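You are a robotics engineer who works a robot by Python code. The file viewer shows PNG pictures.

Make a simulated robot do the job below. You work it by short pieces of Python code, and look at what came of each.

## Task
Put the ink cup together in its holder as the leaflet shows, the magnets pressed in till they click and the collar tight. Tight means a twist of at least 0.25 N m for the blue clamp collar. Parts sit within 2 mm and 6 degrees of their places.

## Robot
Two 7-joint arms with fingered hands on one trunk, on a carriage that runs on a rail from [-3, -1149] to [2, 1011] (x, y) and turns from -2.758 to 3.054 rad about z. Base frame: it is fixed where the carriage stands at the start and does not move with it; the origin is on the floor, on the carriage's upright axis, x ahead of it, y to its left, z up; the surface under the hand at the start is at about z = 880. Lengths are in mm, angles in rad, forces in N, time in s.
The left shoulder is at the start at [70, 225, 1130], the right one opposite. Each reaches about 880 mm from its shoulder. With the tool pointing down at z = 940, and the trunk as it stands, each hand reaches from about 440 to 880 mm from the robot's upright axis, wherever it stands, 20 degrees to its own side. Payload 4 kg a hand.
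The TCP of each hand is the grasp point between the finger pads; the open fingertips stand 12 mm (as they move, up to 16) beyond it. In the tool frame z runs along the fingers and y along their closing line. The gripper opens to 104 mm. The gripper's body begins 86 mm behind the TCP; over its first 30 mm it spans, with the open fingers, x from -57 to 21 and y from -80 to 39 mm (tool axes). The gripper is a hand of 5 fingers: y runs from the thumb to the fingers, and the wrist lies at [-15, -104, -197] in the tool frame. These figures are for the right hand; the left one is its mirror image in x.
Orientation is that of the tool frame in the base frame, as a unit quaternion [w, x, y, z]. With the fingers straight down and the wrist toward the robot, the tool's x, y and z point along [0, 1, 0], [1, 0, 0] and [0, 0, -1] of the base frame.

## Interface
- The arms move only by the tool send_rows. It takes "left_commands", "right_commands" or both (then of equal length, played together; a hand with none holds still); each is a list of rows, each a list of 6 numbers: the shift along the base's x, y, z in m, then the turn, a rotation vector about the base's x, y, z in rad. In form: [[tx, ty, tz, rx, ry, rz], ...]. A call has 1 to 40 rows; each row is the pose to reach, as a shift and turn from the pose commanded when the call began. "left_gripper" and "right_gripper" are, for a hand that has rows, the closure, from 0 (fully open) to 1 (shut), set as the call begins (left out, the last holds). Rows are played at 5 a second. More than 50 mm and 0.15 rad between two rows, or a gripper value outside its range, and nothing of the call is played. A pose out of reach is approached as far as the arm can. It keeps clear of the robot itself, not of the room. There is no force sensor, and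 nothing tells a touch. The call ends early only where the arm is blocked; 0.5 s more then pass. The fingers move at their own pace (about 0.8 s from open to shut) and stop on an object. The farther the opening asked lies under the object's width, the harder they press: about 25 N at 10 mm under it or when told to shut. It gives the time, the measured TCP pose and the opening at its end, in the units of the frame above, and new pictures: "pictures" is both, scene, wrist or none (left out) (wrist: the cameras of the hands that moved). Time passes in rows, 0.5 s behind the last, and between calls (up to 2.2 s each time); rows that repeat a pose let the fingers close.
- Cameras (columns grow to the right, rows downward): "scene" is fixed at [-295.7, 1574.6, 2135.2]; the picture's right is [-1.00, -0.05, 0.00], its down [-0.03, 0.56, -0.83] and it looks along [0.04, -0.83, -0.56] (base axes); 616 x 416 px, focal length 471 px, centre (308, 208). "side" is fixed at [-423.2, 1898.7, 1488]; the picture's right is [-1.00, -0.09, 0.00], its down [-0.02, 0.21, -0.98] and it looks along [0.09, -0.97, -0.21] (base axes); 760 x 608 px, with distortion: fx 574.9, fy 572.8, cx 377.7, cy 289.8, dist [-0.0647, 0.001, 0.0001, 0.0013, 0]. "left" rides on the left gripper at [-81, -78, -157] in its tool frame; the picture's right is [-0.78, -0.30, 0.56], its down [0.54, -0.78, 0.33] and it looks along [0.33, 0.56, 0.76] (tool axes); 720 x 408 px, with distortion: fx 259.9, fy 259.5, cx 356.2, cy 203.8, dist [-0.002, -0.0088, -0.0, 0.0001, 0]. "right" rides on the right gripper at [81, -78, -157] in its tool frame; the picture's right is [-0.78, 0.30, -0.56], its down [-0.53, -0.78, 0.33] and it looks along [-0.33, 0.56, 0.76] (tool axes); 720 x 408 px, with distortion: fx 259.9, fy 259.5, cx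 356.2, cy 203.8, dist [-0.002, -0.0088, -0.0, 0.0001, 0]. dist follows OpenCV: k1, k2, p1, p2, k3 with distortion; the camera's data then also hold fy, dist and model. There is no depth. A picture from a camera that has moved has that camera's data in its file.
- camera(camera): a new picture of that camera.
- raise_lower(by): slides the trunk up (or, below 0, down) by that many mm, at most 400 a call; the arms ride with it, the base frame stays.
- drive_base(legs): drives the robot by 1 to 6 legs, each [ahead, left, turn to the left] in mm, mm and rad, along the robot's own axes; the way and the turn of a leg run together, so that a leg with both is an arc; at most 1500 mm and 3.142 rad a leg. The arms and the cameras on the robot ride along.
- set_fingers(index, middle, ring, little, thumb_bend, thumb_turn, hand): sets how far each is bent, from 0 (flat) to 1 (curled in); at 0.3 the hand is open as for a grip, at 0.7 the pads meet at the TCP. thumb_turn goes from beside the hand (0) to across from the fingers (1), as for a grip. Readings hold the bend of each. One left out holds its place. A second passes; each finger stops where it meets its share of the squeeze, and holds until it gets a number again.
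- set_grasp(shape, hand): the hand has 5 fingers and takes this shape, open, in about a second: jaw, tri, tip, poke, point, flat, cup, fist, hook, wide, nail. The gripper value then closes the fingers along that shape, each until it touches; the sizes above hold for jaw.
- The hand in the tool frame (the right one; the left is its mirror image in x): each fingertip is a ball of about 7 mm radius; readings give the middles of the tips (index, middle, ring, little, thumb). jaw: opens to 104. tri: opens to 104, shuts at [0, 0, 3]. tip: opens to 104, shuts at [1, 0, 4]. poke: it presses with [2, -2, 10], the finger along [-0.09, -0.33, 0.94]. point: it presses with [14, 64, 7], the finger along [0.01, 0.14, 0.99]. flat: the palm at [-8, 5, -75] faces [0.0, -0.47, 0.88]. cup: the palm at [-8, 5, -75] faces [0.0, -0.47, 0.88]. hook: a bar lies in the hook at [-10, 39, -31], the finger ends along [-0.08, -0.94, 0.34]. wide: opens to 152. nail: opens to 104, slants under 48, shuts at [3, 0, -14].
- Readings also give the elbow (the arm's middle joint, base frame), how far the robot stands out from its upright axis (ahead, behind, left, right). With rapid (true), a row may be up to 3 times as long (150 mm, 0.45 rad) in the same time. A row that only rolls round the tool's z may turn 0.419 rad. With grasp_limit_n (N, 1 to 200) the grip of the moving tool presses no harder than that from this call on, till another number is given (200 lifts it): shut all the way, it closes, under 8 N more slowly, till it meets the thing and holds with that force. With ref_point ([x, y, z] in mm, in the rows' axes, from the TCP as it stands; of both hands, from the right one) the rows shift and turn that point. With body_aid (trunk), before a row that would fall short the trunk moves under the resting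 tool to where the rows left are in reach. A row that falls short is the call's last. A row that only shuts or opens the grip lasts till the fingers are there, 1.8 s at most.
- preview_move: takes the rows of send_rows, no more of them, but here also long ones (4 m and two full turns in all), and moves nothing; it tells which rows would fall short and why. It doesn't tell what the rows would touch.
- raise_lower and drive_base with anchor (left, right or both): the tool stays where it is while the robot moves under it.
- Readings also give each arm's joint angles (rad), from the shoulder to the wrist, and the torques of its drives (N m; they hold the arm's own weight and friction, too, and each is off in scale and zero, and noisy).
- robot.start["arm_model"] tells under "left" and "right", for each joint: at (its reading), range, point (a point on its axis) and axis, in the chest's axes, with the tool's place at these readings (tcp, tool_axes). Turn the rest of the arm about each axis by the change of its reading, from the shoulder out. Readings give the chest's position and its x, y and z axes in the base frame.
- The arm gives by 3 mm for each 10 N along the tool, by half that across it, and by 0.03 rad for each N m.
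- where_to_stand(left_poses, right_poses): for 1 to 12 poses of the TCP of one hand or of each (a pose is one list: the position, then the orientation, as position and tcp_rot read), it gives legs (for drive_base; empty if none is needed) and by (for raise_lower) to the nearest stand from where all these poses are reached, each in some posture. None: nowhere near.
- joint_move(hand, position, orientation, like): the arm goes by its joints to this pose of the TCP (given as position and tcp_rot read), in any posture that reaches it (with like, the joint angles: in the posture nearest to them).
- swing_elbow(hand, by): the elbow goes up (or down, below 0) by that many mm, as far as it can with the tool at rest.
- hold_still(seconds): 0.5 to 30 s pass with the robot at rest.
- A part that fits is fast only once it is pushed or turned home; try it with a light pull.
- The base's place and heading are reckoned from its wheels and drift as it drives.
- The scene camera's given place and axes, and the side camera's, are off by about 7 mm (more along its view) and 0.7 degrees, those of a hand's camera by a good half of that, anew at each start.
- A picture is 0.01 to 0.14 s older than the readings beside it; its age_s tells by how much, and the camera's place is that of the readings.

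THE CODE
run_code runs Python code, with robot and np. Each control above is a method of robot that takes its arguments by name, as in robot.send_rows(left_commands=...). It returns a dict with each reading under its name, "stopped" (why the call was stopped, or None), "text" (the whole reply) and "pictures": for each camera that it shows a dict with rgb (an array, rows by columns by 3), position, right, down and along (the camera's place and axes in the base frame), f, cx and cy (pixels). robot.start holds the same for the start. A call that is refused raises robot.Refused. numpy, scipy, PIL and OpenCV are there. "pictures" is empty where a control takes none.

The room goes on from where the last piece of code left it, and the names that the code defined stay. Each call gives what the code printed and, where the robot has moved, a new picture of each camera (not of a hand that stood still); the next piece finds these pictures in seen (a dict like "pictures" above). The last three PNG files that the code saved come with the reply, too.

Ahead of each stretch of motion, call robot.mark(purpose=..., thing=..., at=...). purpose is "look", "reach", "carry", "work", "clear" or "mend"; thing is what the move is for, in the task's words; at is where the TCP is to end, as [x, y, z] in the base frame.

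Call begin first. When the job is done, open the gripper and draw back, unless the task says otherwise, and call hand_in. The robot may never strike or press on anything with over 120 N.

Request:
begin()

```text
The code runs in /workdir/runs/start0.
clock: 0.0
left_position: [499.3, 203.7, 1188.0]
left_tcp_rot: [-0.001, 0.707, 0.707, 0.0]
left_gripper_width: 103.8
left_shape: jaw
left_bend: [0.3, 0.3, 0.3, 0.3, 0.3, 0.97]
left_fingertips: [[-7.6, 57.9, 3.0], [11.2, 57.9, 3.7], [28.4, 59.9, 0.0], [43.5, 56.8, -19.3], [-0.1, -58.4, 1.5]]
left_joint angles: [1.672, 0.747, -0.831, 1.913, 1.29, -2.011, 0.955]
left_joint torques: [14.7, 1.45, 4.8, -0.35, -0.71, 0.47, 0.11]
left_elbow: [329.4, 442.2, 1171.1]
right_position: [428.4, -142.9, 1202.8]
right_tcp_rot: [0.0, 0.707, 0.707, 0.001]
right_gripper_width: 103.4
right_shape: jaw
right_bend: [0.3, 0.3, 0.3, 0.3, 0.3, 0.97]
right_fingertips: [[5.8, 58.1, 3.5], [-11.0, 58.8, 4.1], [-27.7, 59.3, 0.1], [-43.5, 57.1, -18.7], [-0.3, -58.6, 1.8]]
right_joint angles: [1.932, 0.707, -1.021, 2.053, -1.602, 1.988, -1.862]
right_joint torques: [14.15, -3.08, 5.55, -5.05, -0.6, -0.55, 0.01]
right_elbow: [314.8, -436.2, 1233.5]
trunk travel left (down, up): [-625.0, 315.0]
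robot x, y, heading: [-1.5, 1.4, -0.003]
stands out: [576.0, 228.0, 1231.0, 1370.0]
chest position: [-0.1, 0.5, 1130.0]
chest axes: [[1.0, 0.0, 0.0], [0.0, 1.0, 0.0], [0.0, 0.0, 1.0]]
at 0 s; pictures: scene, right, left, side
```

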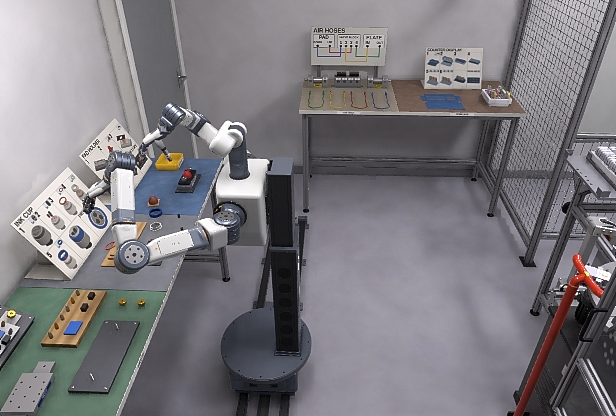

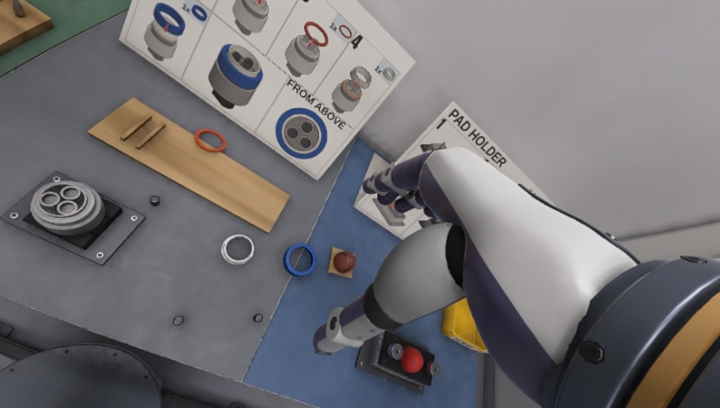

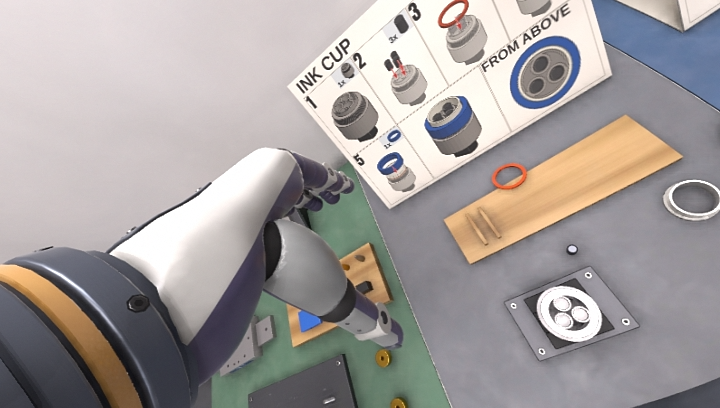

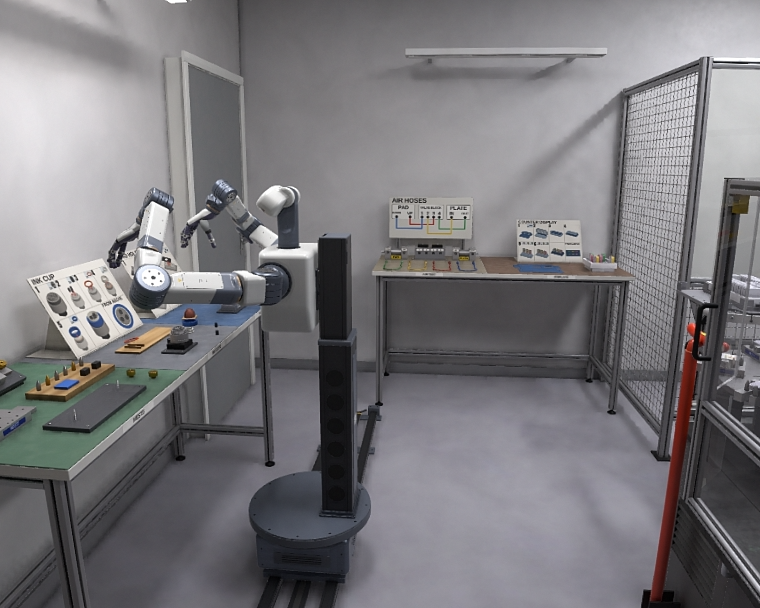

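```python
from PIL import Image
import cv2, json
S=robot.start
print(S.keys())
P=S['pictures']
for k,v in P.items():
    print(k,{a:(b if a!='rgb' else b.shape) for a,b in v.items()})
def crop(img,box,s,name):
    im=Image.fromarray(np.asarray(img).astype(np.uint8)).crop(box)
    im=im.resize((im.width*s,im.height*s),Image.LANCZOS); im.save(name)
crop(P['left']['rgb'],(280,0,620,215),4,'a.png')
crop(P['right']['rgb'],(100,0,430,190),4,'b.png')
crop(P['right']['rgb'],(0,80,380,350),4,'c.png')
print(S['arm_model'])
```

```text
dict_keys(['stopped', 'text', 'clock', 'left_position', 'left_tcp_rot', 'left_gripper_width', 'left_shape', 'left_bend', 'left_fingertips', 'left_joint angles', 'left_joint torques', 'left_elbow', 'right_position', 'right_tcp_rot', 'right_gripper_width', 'right_shape', 'right_bend', 'right_fingertips', 'right_joint angles', 'right_joint torques', 'right_elbow', 'trunk travel left (down, up)', 'robot x, y, heading', 'stands out', 'chest position', 'chest axes', 'pictures', 'arm_model'])
scene {'position': array([-295.7, 1574.6, 2135.2]), 'right': array([-0.9987, -0.0501,  0.    ]), 'down': array([-0.0282,  0.5614, -0.827 ]), 'along': array([ 0.0414, -0.826 , -0.5621]), 'f': 471.3, 'cx': 308.0, 'cy': 208.0, 'age_s': 0.079, 'rgb': (416, 616, 3)}
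right {'position': array([ 350.3,  -61.1, 1361.2]), 'right': array([ 0.2954, -0.7753,  0.5581]), 'down': array([-0.7772, -0.5348, -0.3316]), 'along': array([ 0.5556, -0.3358, -0.7606]), 'f': 259.9, 'cx': 356.2, 'cy': 203.8, 'fy': 259.5, 'dist': array([-0.002 , -0.0088, -0.    ,  0.0001,  0.    ]), 'model': 'radial', 'age_s': 0.033, 'rgb': (408, 720, 3)}
left {'position': array([ 421.9,  121.5, 1345.9]), 'right': array([-0.2965, -0.7761, -0.5565]), 'down': array([-0.777 ,  0.5349, -0.332 ]), 'along': array([ 0.5553,  0.334 , -0.7616]), 'f': 259.9, 'cx': 356.2, 'cy': 203.8, 'fy': 259.5, 'dist': array([-0.002 , -0.0088, -0.    ,  0.0001,  0.    ]), 'model': 'radial', 'age_s': 0.028, 'rgb': (408, 720, 3)}
side {'position': array([-423.2, 1898.7, 1488. ]), 'right': array([-0.9956, -0.0942,  0.    ]), 'down': array([-0.0198,  0.2089, -0.9777]), 'along': array([ 0.0921, -0.9734, -0.2098]), 'f': 574.9, 'cx': 377.7, 'cy': 289.8, 'fy': 572.8, 'dist': array([-0.0647,  0.001 ,  0.0001,  0.0013,  0.    ]), 'model': 'radial', 'age_s': 0.065, 'rgb': (608, 760, 3)}
{'left': {'at': [1.6715, 0.74683, -0.8313, 1.91288, 1.2891, -2.0101, 0.9547], 'range': [[-1.15192, 2.96706], [-0.40143, 2.56563], [-2.56563, 2.56563], [0.03491, 2.51327], [-2.86234, 2.86234], [-2.00713, 2.00713], [-3.00197, 3.00197]], 'point': [[70.0, 155.0, 0.0], [70.0, 225.0, 0.0], [144.4, 294.3, 7.5], [326.9, 445.1, 39.5], [360.0, 378.6, 112.8], [395.2, 217.9, 255.2], [428.3, 217.9, 211.2]], 'axis': [[0.0, -1.0, 0.0], [-0.1006, 0.0, 0.9949], [-0.7302, -0.6793, -0.0738], [0.5298, -0.4946, -0.689], [-0.1615, 0.7387, -0.6545], [-0.6525, -0.5775, -0.4907], [-0.6014, 0.0006, 0.7989]], 'slides': [False, False, False, False, False, False, False], 'tcp': [499.5, 202.8, 57.9], 'tool_axes': [[0.0008, 1.0, -0.0002], [1.0, -0.0008, -0.0005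], [-0.0005, -0.0002, -1.0]]}, 'right': {'at': [1.93278, 0.70738, -1.02137, 2.05268, -1.60186, 1.98863, -1.86227], 'range': [[-1.15192, 2.96706], [-0.40143, 2.56563], [-2.56563, 2.56563], [0.03491, 2.51327], [-2.86234, 2.86234], [-2.00713, 2.00713], [-3.00197, 3.00197]], 'point': [[70.0, -155.0, 0.0], [70.0, -225.0, 0.0], [142.5, -291.3, 27.5], [318.3, -433.0, 105.2], [330.5, -348.9, 165.7], [323.1, -158.4, 270.6], [356.2, -158.4, 226.7]], 'axis': [[0.0, -1.0, 0.0], [0.3542, 0.0, -0.9352], [0.7107, -0.6499, 0.2692], [-0.6195, -0.3969, 0.6773], [-0.034, 0.8755, 0.482], [-0.7646, 0.2878, -0.5766], [0.602, -0.0004, -0.7985]], 'slides': [False, False, False, False, False, False, False], 'tcp': [427.6, -143.4, 73.4], 'tool_axes': [[0.0006, 1.0, -0.0001], [1.0, -0.0006, 0.0002], [0.0002, -0.0001, -1.0]]}}
at 0 s; pictures: a.png, b.png, c.png
```

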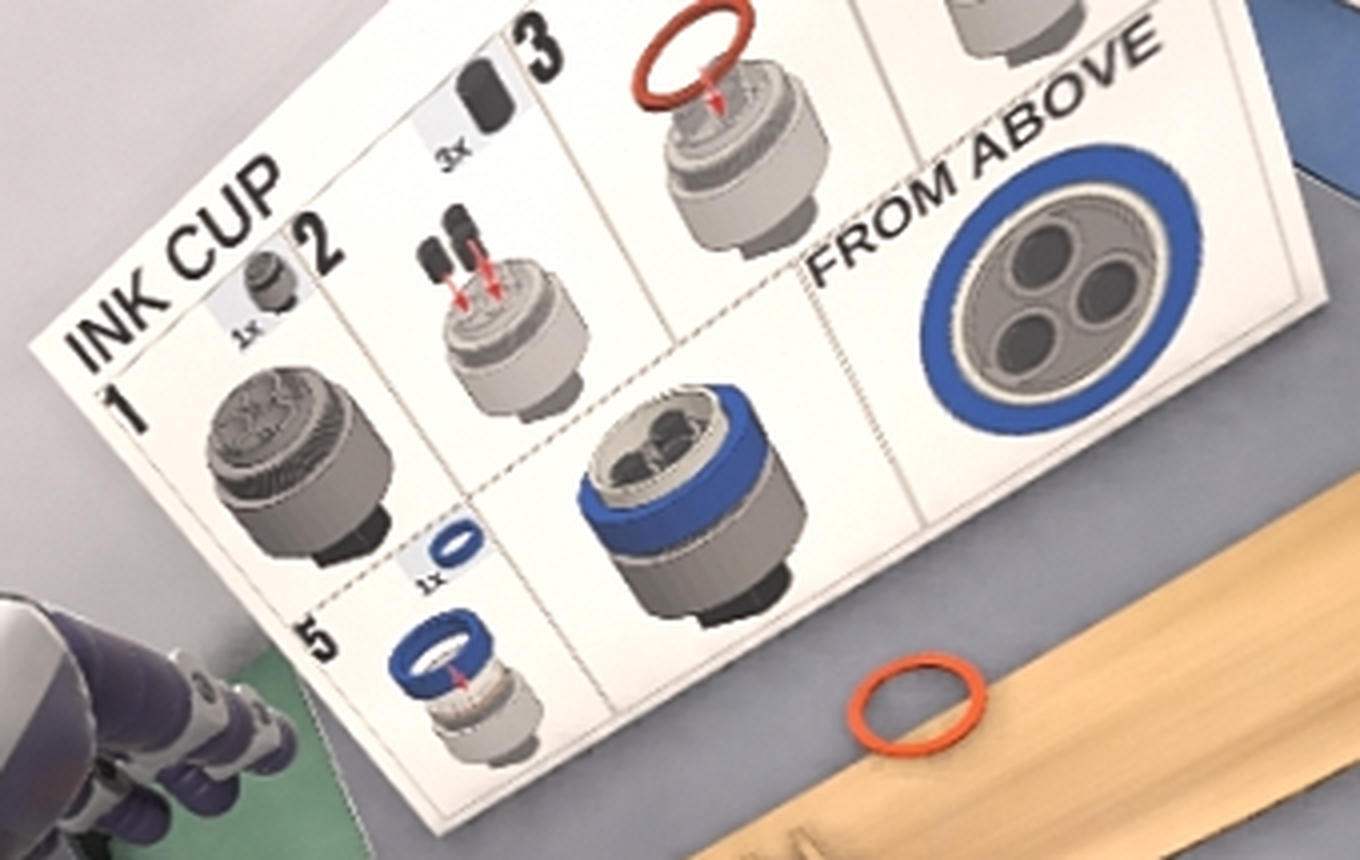

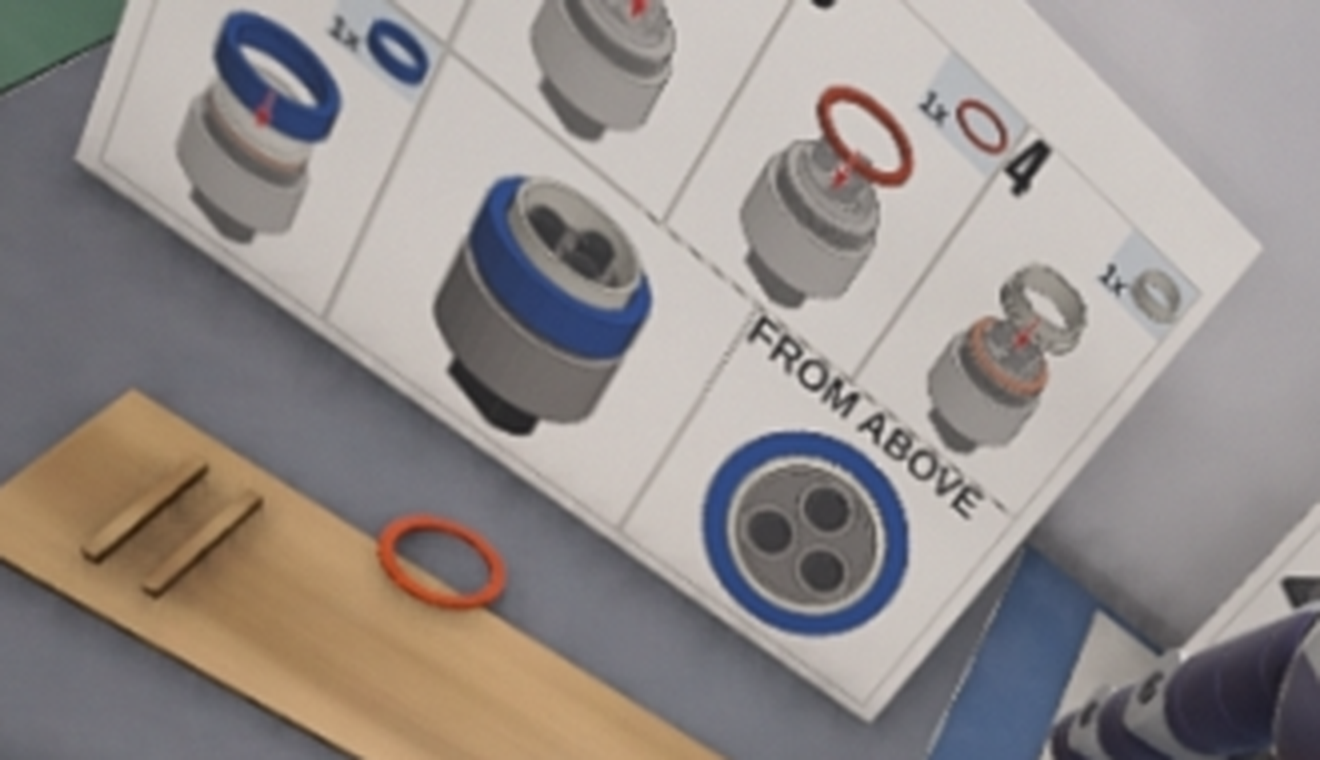

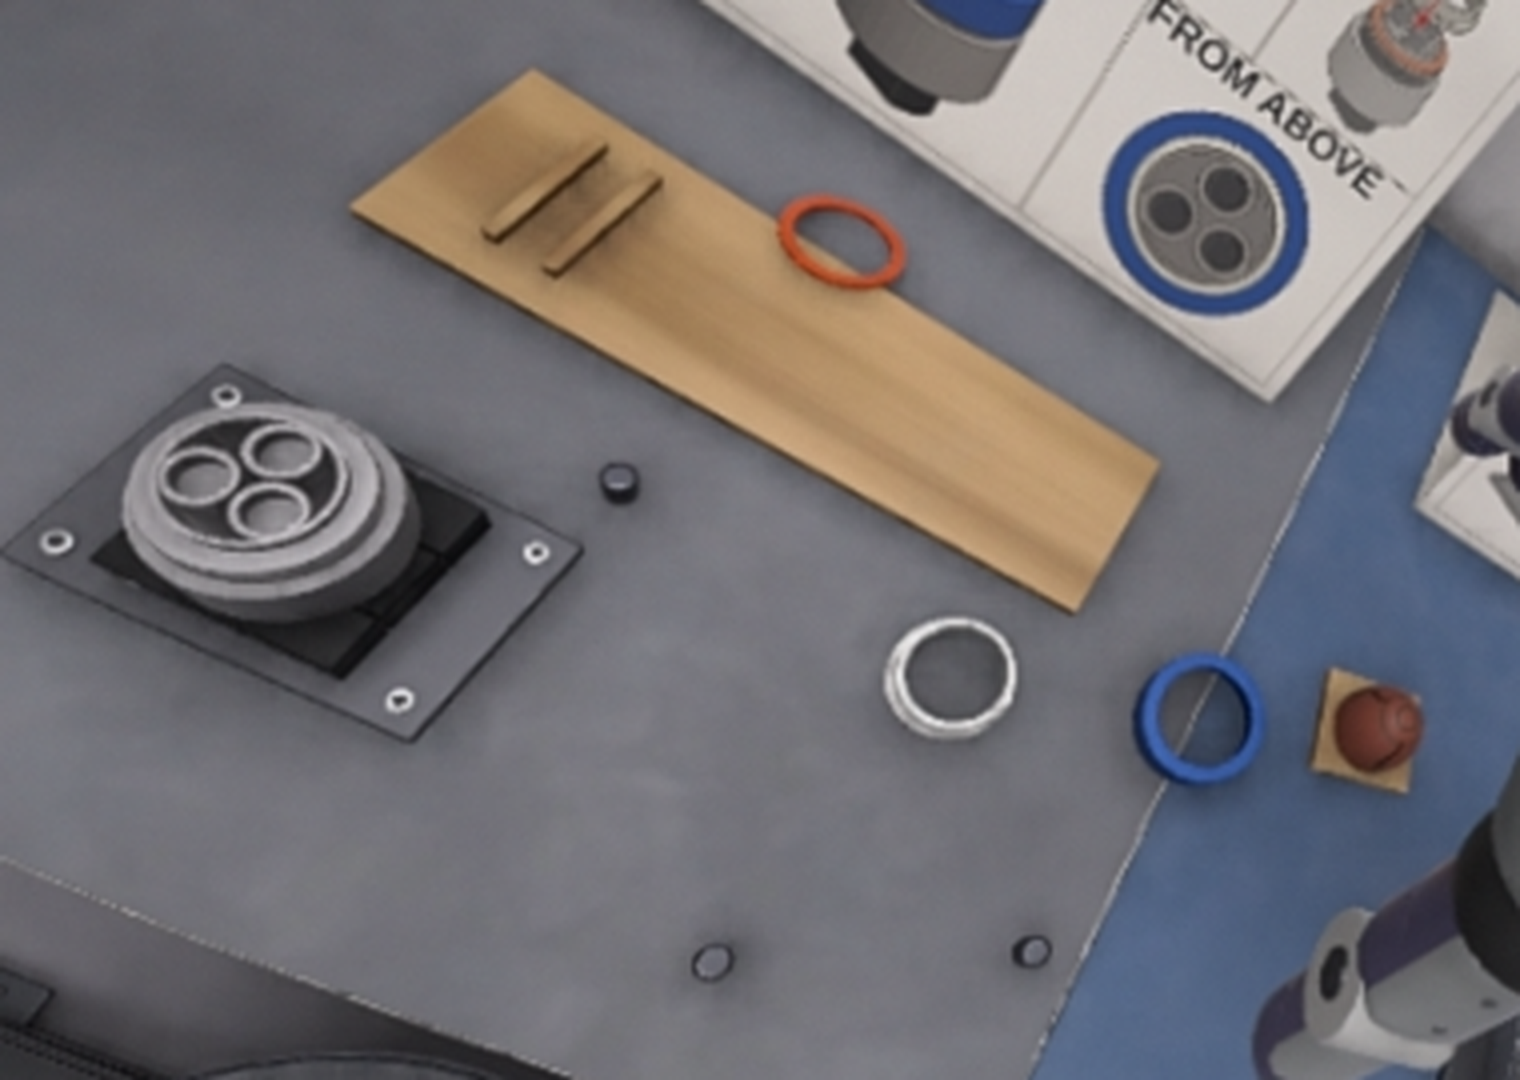

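```python
from scipy.spatial.transform import Rotation as Rot
def Kof(c): return np.array([[c['f'],0,c['cx']],[0,c.get('fy',c['f']),c['cy']],[0,0,1.]])
def Rof(c):
    R=np.array([c['right'],c['down'],c['along']],float)
    u,s,vt=np.linalg.svd(R); return u@vt
def Dof(c): return np.array(c.get('dist',np.zeros(5)),float)
def ray(c,uv):
    p=cv2.undistortPoints(np.array([[uv]],float),Kof(c),Dof(c))[0,0]
    d=Rof(c).T@np.array([p[0],p[1],1.]); return np.array(c['position'],float),d/np.linalg.norm(d)
def onz(c,uv,z):
    o,d=ray(c,uv); return o+d*(z-o[2])/d[2]
def proj(c,X):
    X=np.atleast_2d(np.array(X,float))
    Y=(X-np.array(c['position']))@Rof(c).T
    x=Y[:,0]/Y[:,2]; y=Y[:,1]/Y[:,2]; k1,k2,p1,p2,k3=Dof(c); r2=x*x+y*y
    f=1+k1*r2+k2*r2**2+k3*r2**3
    xd=x*f+2*p1*x*y+p2*(r2+2*x*x); yd=y*f+p1*(r2+2*y*y)+2*p2*x*y
    K=Kof(c); return np.c_[K[0,0]*xd+K[0,2],K[1,1]*yd+K[1,2]]
def tri(*obs):
    A=np.zeros((3,3));b=np.zeros(3);rs=[]
    for c,uv in obs:
        o,d=ray(c,uv);M=np.eye(3)-np.outer(d,d);A+=M;b+=M@o;rs.append((o,M))
    X=np.linalg.solve(A,b); return X,[round(float(np.linalg.norm(M@(X-o))),1) for o,M in rs]
def zoom(c,box,s,name,grid=10):
    img=np.asarray(c['rgb']).astype(np.uint8)
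    x0,y0,x1,y1=box
    im=cv2.resize(img[y0:y1,x0:x1],None,fx=s,fy=s,interpolation=cv2.INTER_CUBIC)
    im=np.ascontiguousarray(im)
    for x in range((x0//grid+1)*grid,x1,grid):
        X=int((x-x0+.5)*s); cv2.line(im,(X,0),(X,8),(255,255,0),1); cv2.putText(im,str(x),(X-12,20),0,0.4,(255,255,0),1)
    for y in range((y0//grid+1)*grid,y1,grid):
        Y=int((y-y0+.5)*s); cv2.line(im,(0,Y),(8,Y),(255,255,0),1); cv2.putText(im,str(y),(10,Y+4),0,0.4,(255,255,0),1)
    if name: Image.fromarray(im).save(name)
    return im
np.set_printoptions(precision=2,suppress=True,linewidth=160)
zoom(P['side'],(90,280,260,380),8,'a.png')
zoom(P['scene'],(80,160,220,290),8,'b.png')
zoom(P['left'],(480,140,720,370),5,'c.png')
```

```text
at 0 s; pictures: a.png, b.png, c.png
```

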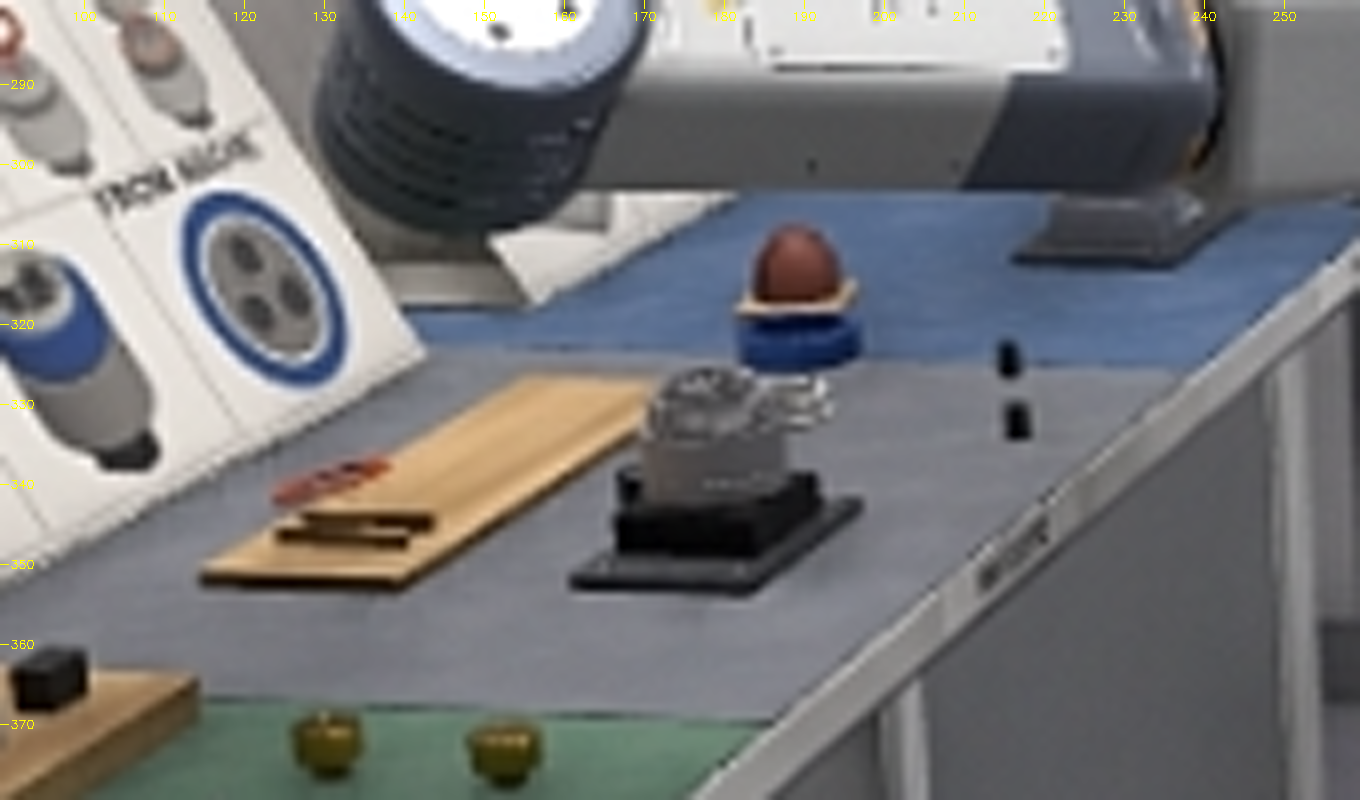

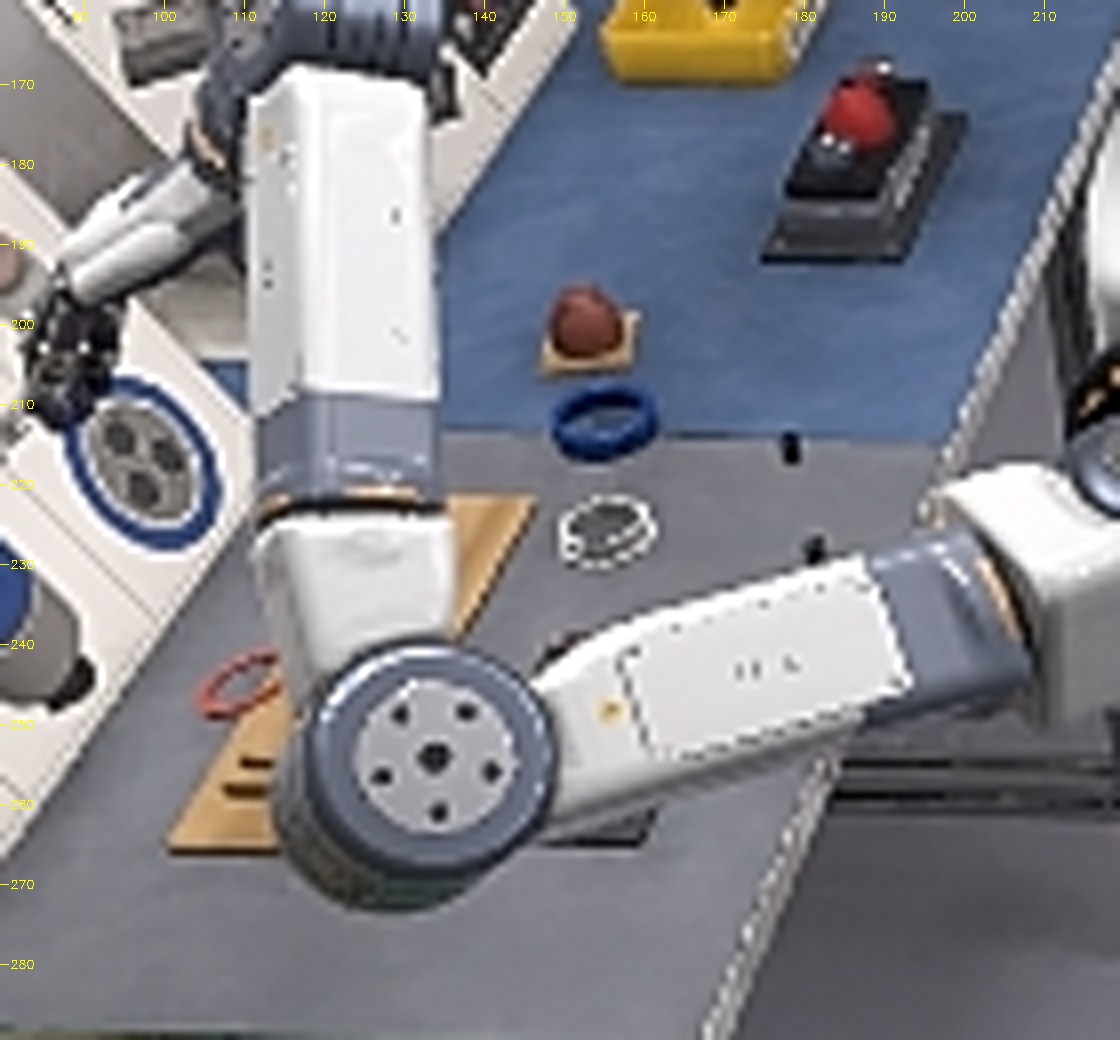

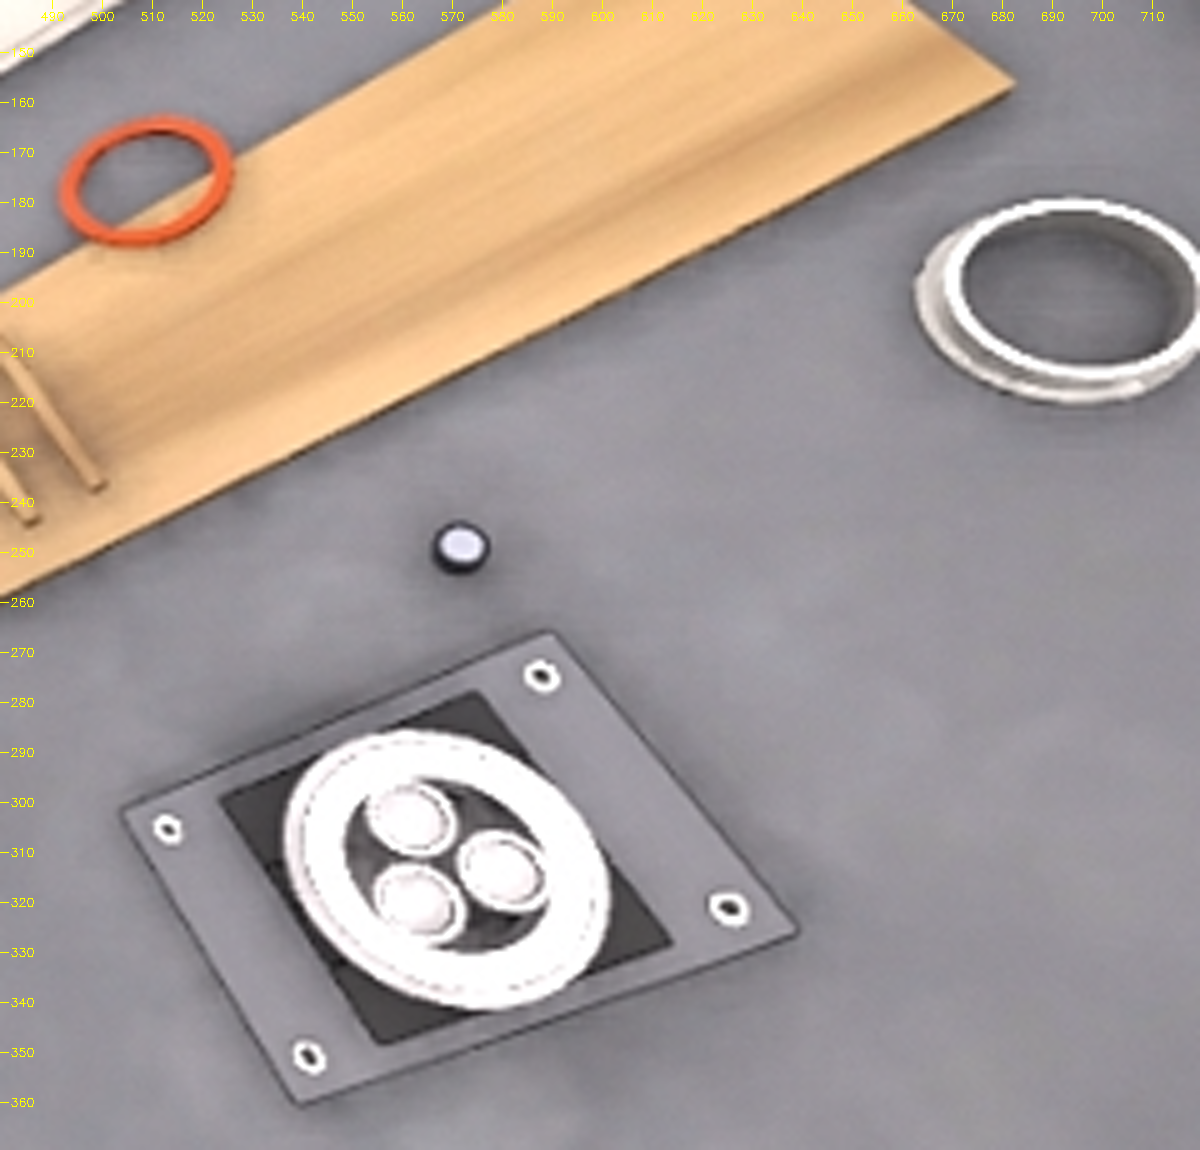

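```python
L,R_,SD,SC=P['left'],P['right'],P['side'],P['scene']
def rz(x,y): return (x/4-0.5,80+y/4-0.5)
def lz(x,y): return (480+x/5-0.5,140+y/5-0.5)
pairs={'scr1':(lz(168,829),rz(227,396)),'scr2':(lz(541,676),rz(537,552)),'scr3':(lz(729,908),rz(399,699)),'scr4':(lz(309,1056),rz(56,541)),
'mag1':(lz(461,545),rz(619,477)),'sockA':(lz(411,818),rz(281,450)),'sockB':(lz(504,870),rz(270,510)),'sockC':(lz(419,904),rz(200,476)),
'white':(lz(1080,288),rz(959,672)),'red':(lz(147,180),rz(842,241)),'bcorner':(lz(1016,83),rz(1076,610))}
for k,(a,b) in pairs.items(): print(k,*tri((L,a),(R_,b)))
for k,uv in {'mag2':rz(713,962),'mag3':rz(1034,950),'blue':rz(1201,713)}.items(): print(k,onz(R_,uv,900))
print(tri((R_,rz(713,962)),(SD,(216,329.5))),tri((R_,rz(1034,950)),(SD,(215.2,322))))
def ortho(c,x0,x1,y0,y1,z,s=3,name=None,grid=10):
    xs=np.arange(x1,x0,-1/s); ys=np.arange(y1,y0,-1/s)
    X,Y=np.meshgrid(xs,ys,indexing='ij')
    uv=proj(c,np.c_[X.ravel(),Y.ravel(),np.full(X.size,z)]).reshape(*X.shape,2).astype(np.float32)
    im=cv2.remap(np.asarray(c['rgb']).astype(np.uint8),uv[...,0],uv[...,1],cv2.INTER_CUBIC)
    if grid:
      for x in range((int(x0)//grid+1)*grid,int(x1),grid):
        r=int((x1-x)*s); cv2.line(im,(0,r),(8,r),(255,255,0),1); cv2.putText(im,str(x),(10,r+4),0,0.4,(255,255,0),1)
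      for y in range((int(y0)//grid+1)*grid,int(y1),grid):
        q=int((y1-y)*s); cv2.line(im,(q,0),(q,8),(255,255,0),1); cv2.putText(im,str(y),(q-12,20),0,0.4,(255,255,0),1)
    if name: Image.fromarray(im).save(name)
    return im
ortho(R_,280,740,-280,280,882,2.5,'a.png',20);ortho(L,280,740,-280,280,882,2.5,'b.png',20)
zoom(R_,(20,160,130,250),10,'c.png');
```

```text
scr1 [446.45 148.76 899.49] [1.3, 1.3]
scr2 [446.2   50.36 898.65] [0.5, 0.5]
scr3 [386.89  50.72 897.65] [0.8, 0.8]
scr4 [387.16 149.26 897.98] [1.4, 1.4]
mag1 [480.97  45.97 905.63] [0.4, 0.4]
sockA [426.55  99.69 965.3 ] [1.1, 1.1]
sockB [411.41  90.73 964.15] [1.1, 1.1]
sockC [411.25 108.58 963.9 ] [1.1, 1.1]
white [474.75 -93.74 901.92] [0.9, 0.9]
red [616.33  45.85 906.51] [0.1, 0.1]
bcorner [ 523.87 -122.86  897.52] [1.2, 1.2]
mag2 [350.89 -75.78 900.  ]
mag3 [ 393.32 -175.09  900.  ]
blue [ 510.27 -196.22  900.  ]
(array([357.4 , -73.12, 900.78]), [7.0, 7.0]) (array([ 399.1 , -172.38,  901.31]), [6.4, 6.4])
at 0 s; pictures: a.png, b.png, c.png
```

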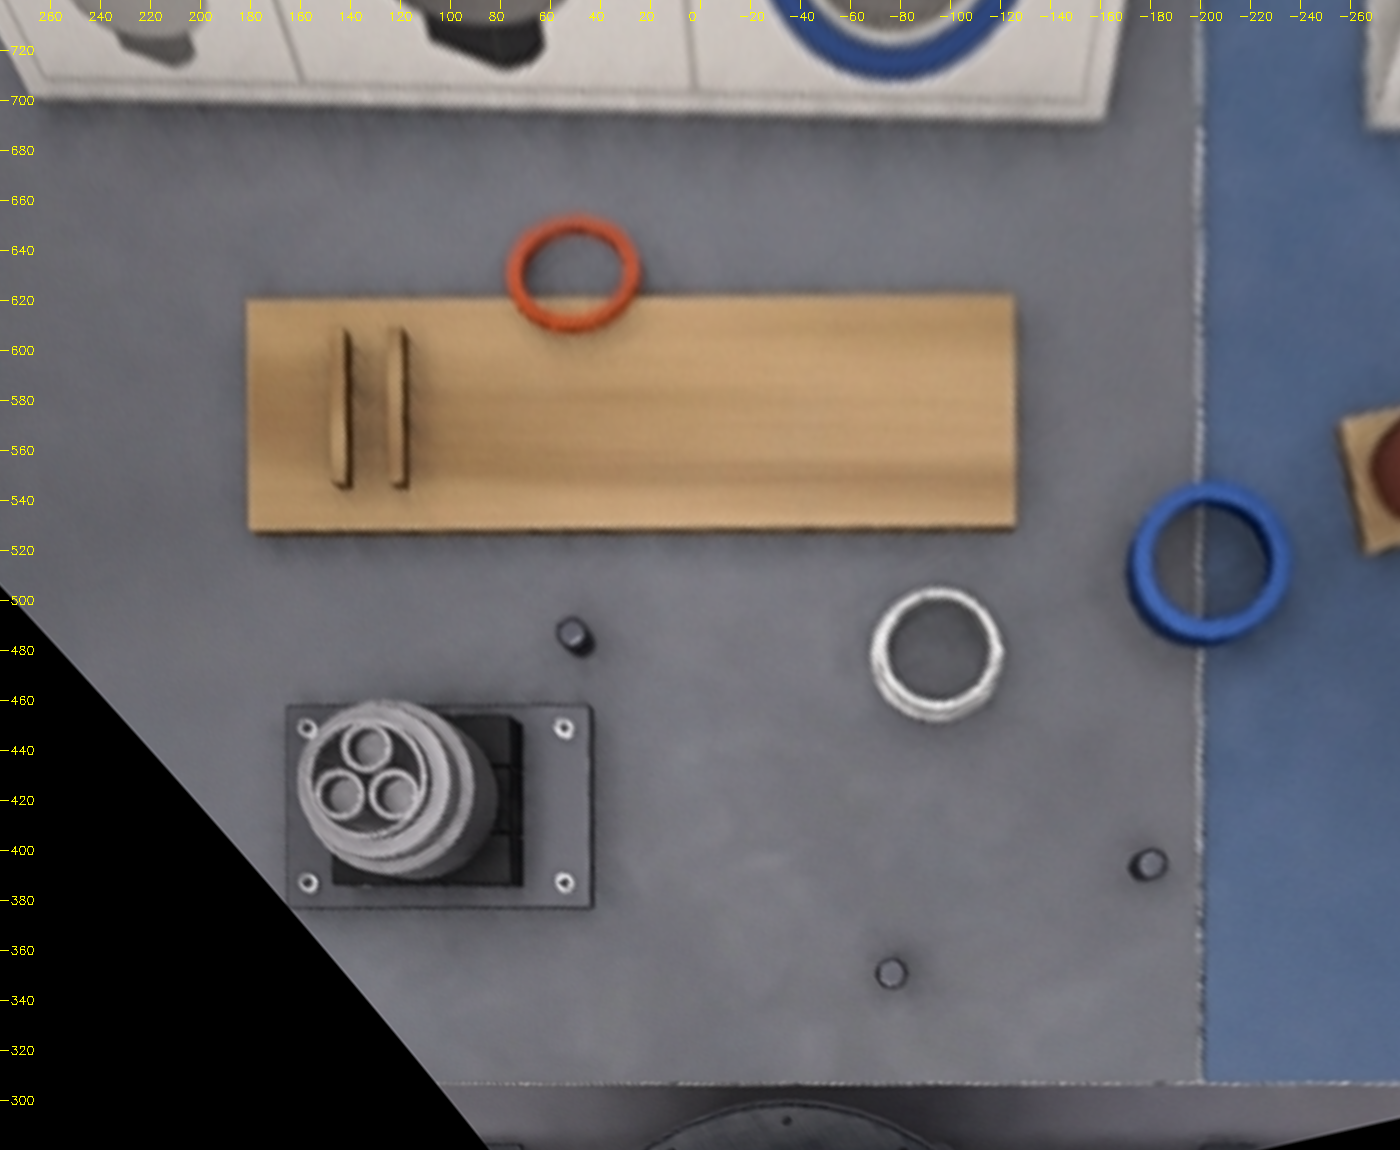

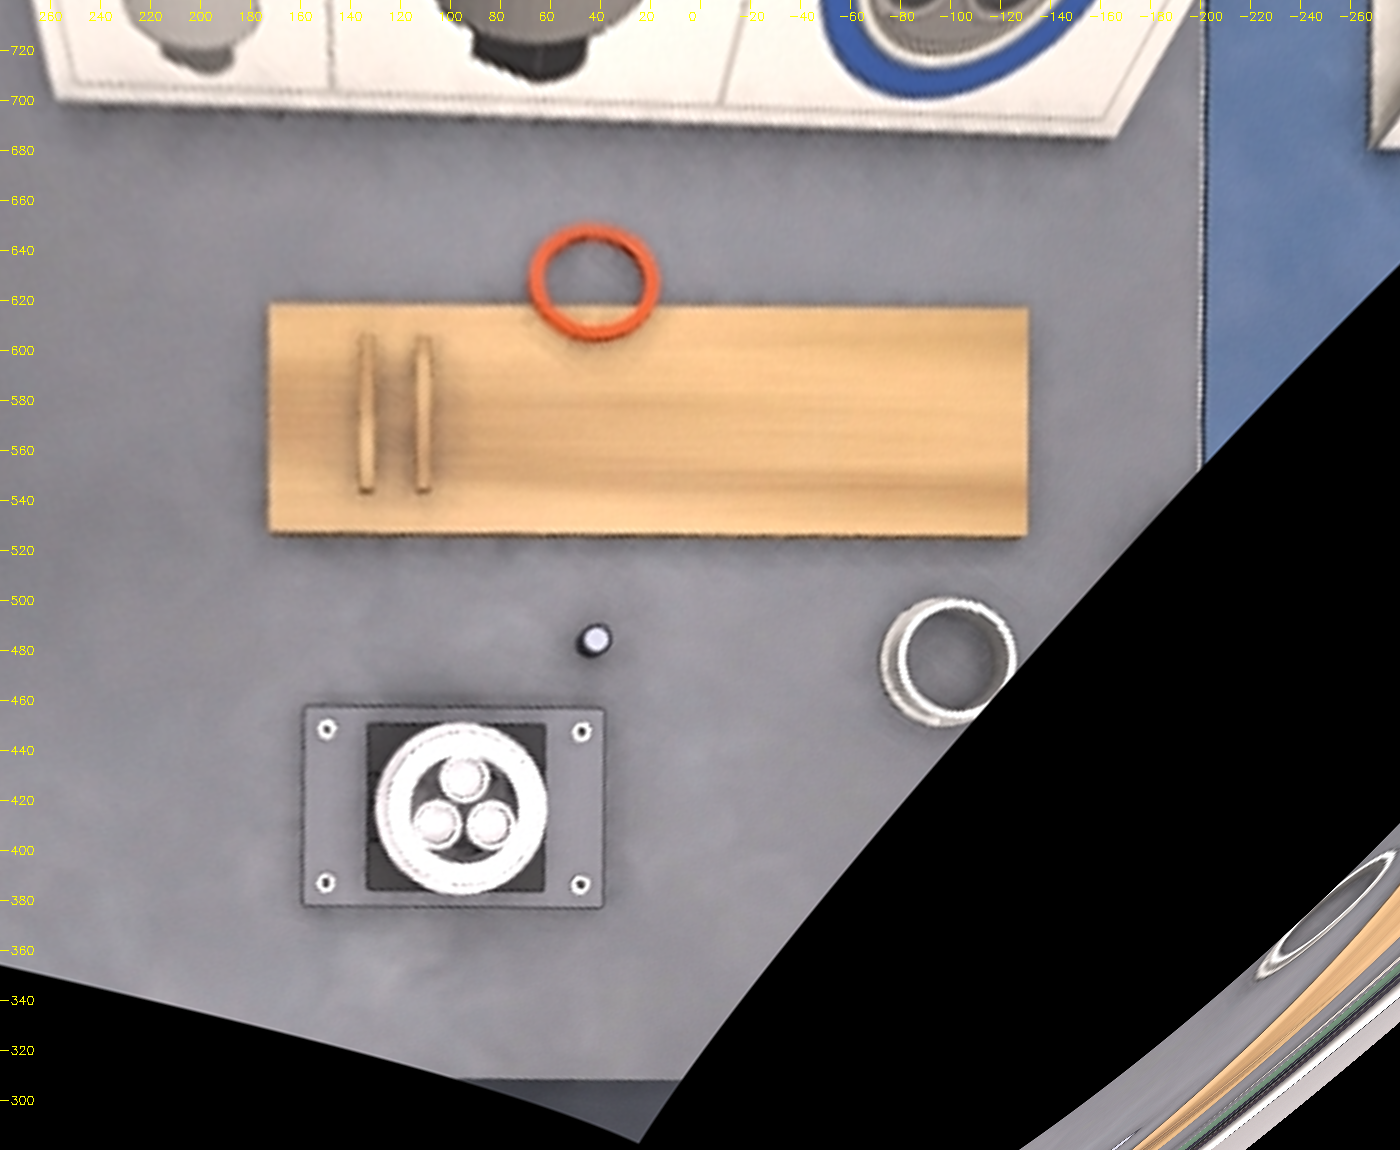

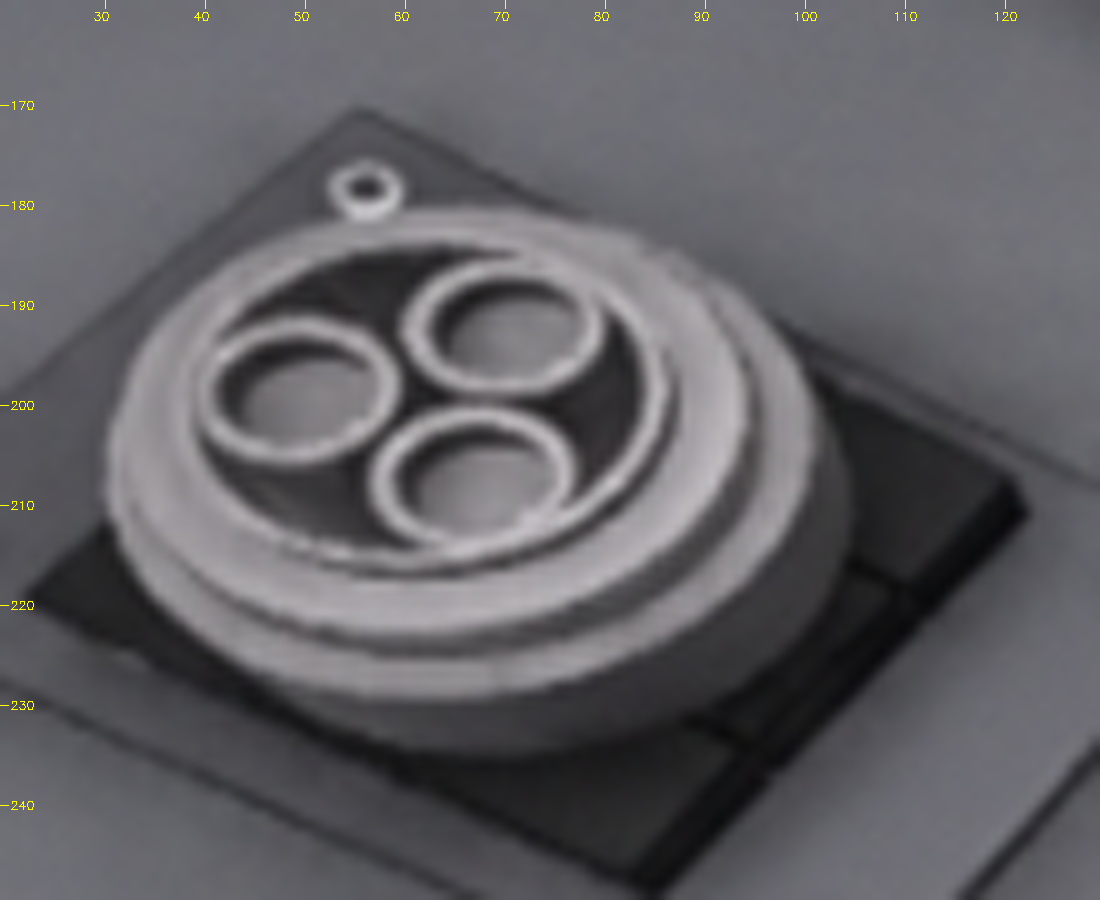

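```python
def la(x,y): return (280+x/4-.5,y/4-.5)
def rb(x,y): return (100+x/4-.5,y/4-.5)
BL=tri((L,la(440,836)),(R_,rb(75,160)))[0]; BR=tri((L,la(1328,298)),(R_,rb(871,722)))[0]
TR=tri((R_,rb(1263,247)),(SD,(102,259)))[0]; TL=tri((L,la(27,345)),(SD,(27,279)))[0]
print(BL,BR,TR,TL)
ex=(BR-BL)/np.linalg.norm(BR-BL); ey=TL-BL; ey-=ex*(ey@ex); H=np.linalg.norm(ey); ey/=H; W=np.linalg.norm(BR-BL)
def leaf(c,name,s=3.3):
    u,v=np.meshgrid(np.arange(-10,W+10,1/s),np.arange(H+10,-10,-1/s))
    X=BL+u.ravel()[:,None]*ex+v.ravel()[:,None]*ey
    uv=proj(c,X).reshape(*u.shape,2).astype(np.float32)
    Image.fromarray(cv2.remap(np.asarray(c['rgb']).astype(np.uint8),uv[...,0],uv[...,1],cv2.INTER_CUBIC)).save(name)
leaf(L,'a.png');leaf(R_,'b.png')
zoom(R_,(210,220,330,290),11,'c.png')
def Rdown(yaw):  # yaw 0: wrist toward the robot
    return Rot.from_euler('z',yaw,degrees=True)*Rot.from_matrix(np.array([[0,1,0],[1,0,0],[0,0,-1.]]).T)
def q_of(R): x,y,z,w=R.as_quat(); return [w,x,y,z]
def R_of(q): return Rot.from_quat([q[1],q[2],q[3],q[0]])
for nm,p in dict(m1=[481,46,895],m2=[351,-76,895],m3=[393,-175,895],cup=[416,100,965],red=[616,46,890],white=[475,-94,890],blue=[510,-196,890]).items():
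    for yaw in (-30,0,30,60,90,120,150):
        r=robot.where_to_stand(right_poses=[p+q_of(Rdown(yaw))])
        print(nm,yaw,r['text'].replace('\n',' | ')[:150])
```

```text
[682.84 248.95 908.76] [ 678.75 -157.15  899.03] [ 850.28 -165.04 1145.32] [ 860.02  254.16 1144.33]
m1 -30 legs: [] | by: 0.0
m1 0 legs: [] | by: 0.0
m1 30 legs: [] | by: 0.0
m1 60 legs: [] | by: 0.0
m1 90 legs: [] | by: 0.0
m1 120 legs: [] | by: 0.0
m1 150 legs: [[0.0, 0.0, 0.262]] | by: 0.0
m2 -30 legs: [] | by: 0.0
m2 0 legs: [] | by: 100.0
m2 30 legs: [] | by: 100.0
m2 60 legs: [] | by: 0.0
m2 90 legs: [] | by: 0.0
m2 120 legs: [] | by: 0.0
m2 150 legs: [] | by: 0.0
m3 -30 legs: [] | by: 0.0
m3 0 legs: [] | by: 100.0
m3 30 legs: [] | by: 0.0
m3 60 legs: [] | by: 0.0
m3 90 legs: [] | by: 0.0
m3 120 legs: [] | by: 0.0
m3 150 legs: [] | by: 0.0
cup -30 legs: [] | by: 0.0
cup 0 legs: [] | by: 0.0
cup 30 legs: [] | by: 0.0
cup 60 legs: [] | by: 0.0
cup 90 legs: [] | by: 0.0
cup 120 legs: [] | by: 0.0
cup 150 legs: [] | by: 0.0
red -30 legs: [[0.2, 72.6, 0.0]] | by: 0.0
red 0 legs: [] | by: 0.0
red 30 legs: [] | by: 0.0
red 60 legs: [[0.2, 72.6, 0.0]] | by: 0.0
red 90 legs: [[0.0, 0.0, 0.262]] | by: 0.0
red 120 legs: [[0.0, 0.0, 0.524]] | by: 0.0
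red 150 legs: [[0.0, 0.0, 1.047]] | by: 0.0
white -30 legs: [] | by: 0.0
white 0 legs: [] | by: 0.0
white 30 legs: [] | by: 0.0
white 60 legs: [] | by: 0.0
white 90 legs: [] | by: 0.0
white 120 legs: [] | by: 0.0
white 150 legs: [] | by: 0.0
blue -30 legs: [] | by: 0.0
blue 0 legs: [] | by: 0.0
blue 30 legs: [] | by: 0.0
blue 60 legs: [] | by: 0.0
blue 90 legs: [] | by: 0.0
blue 120 legs: [] | by: 0.0
blue 150 legs: [] | by: 0.0
at 0 s; pictures: scene, side, a.png, b.png, c.png
```

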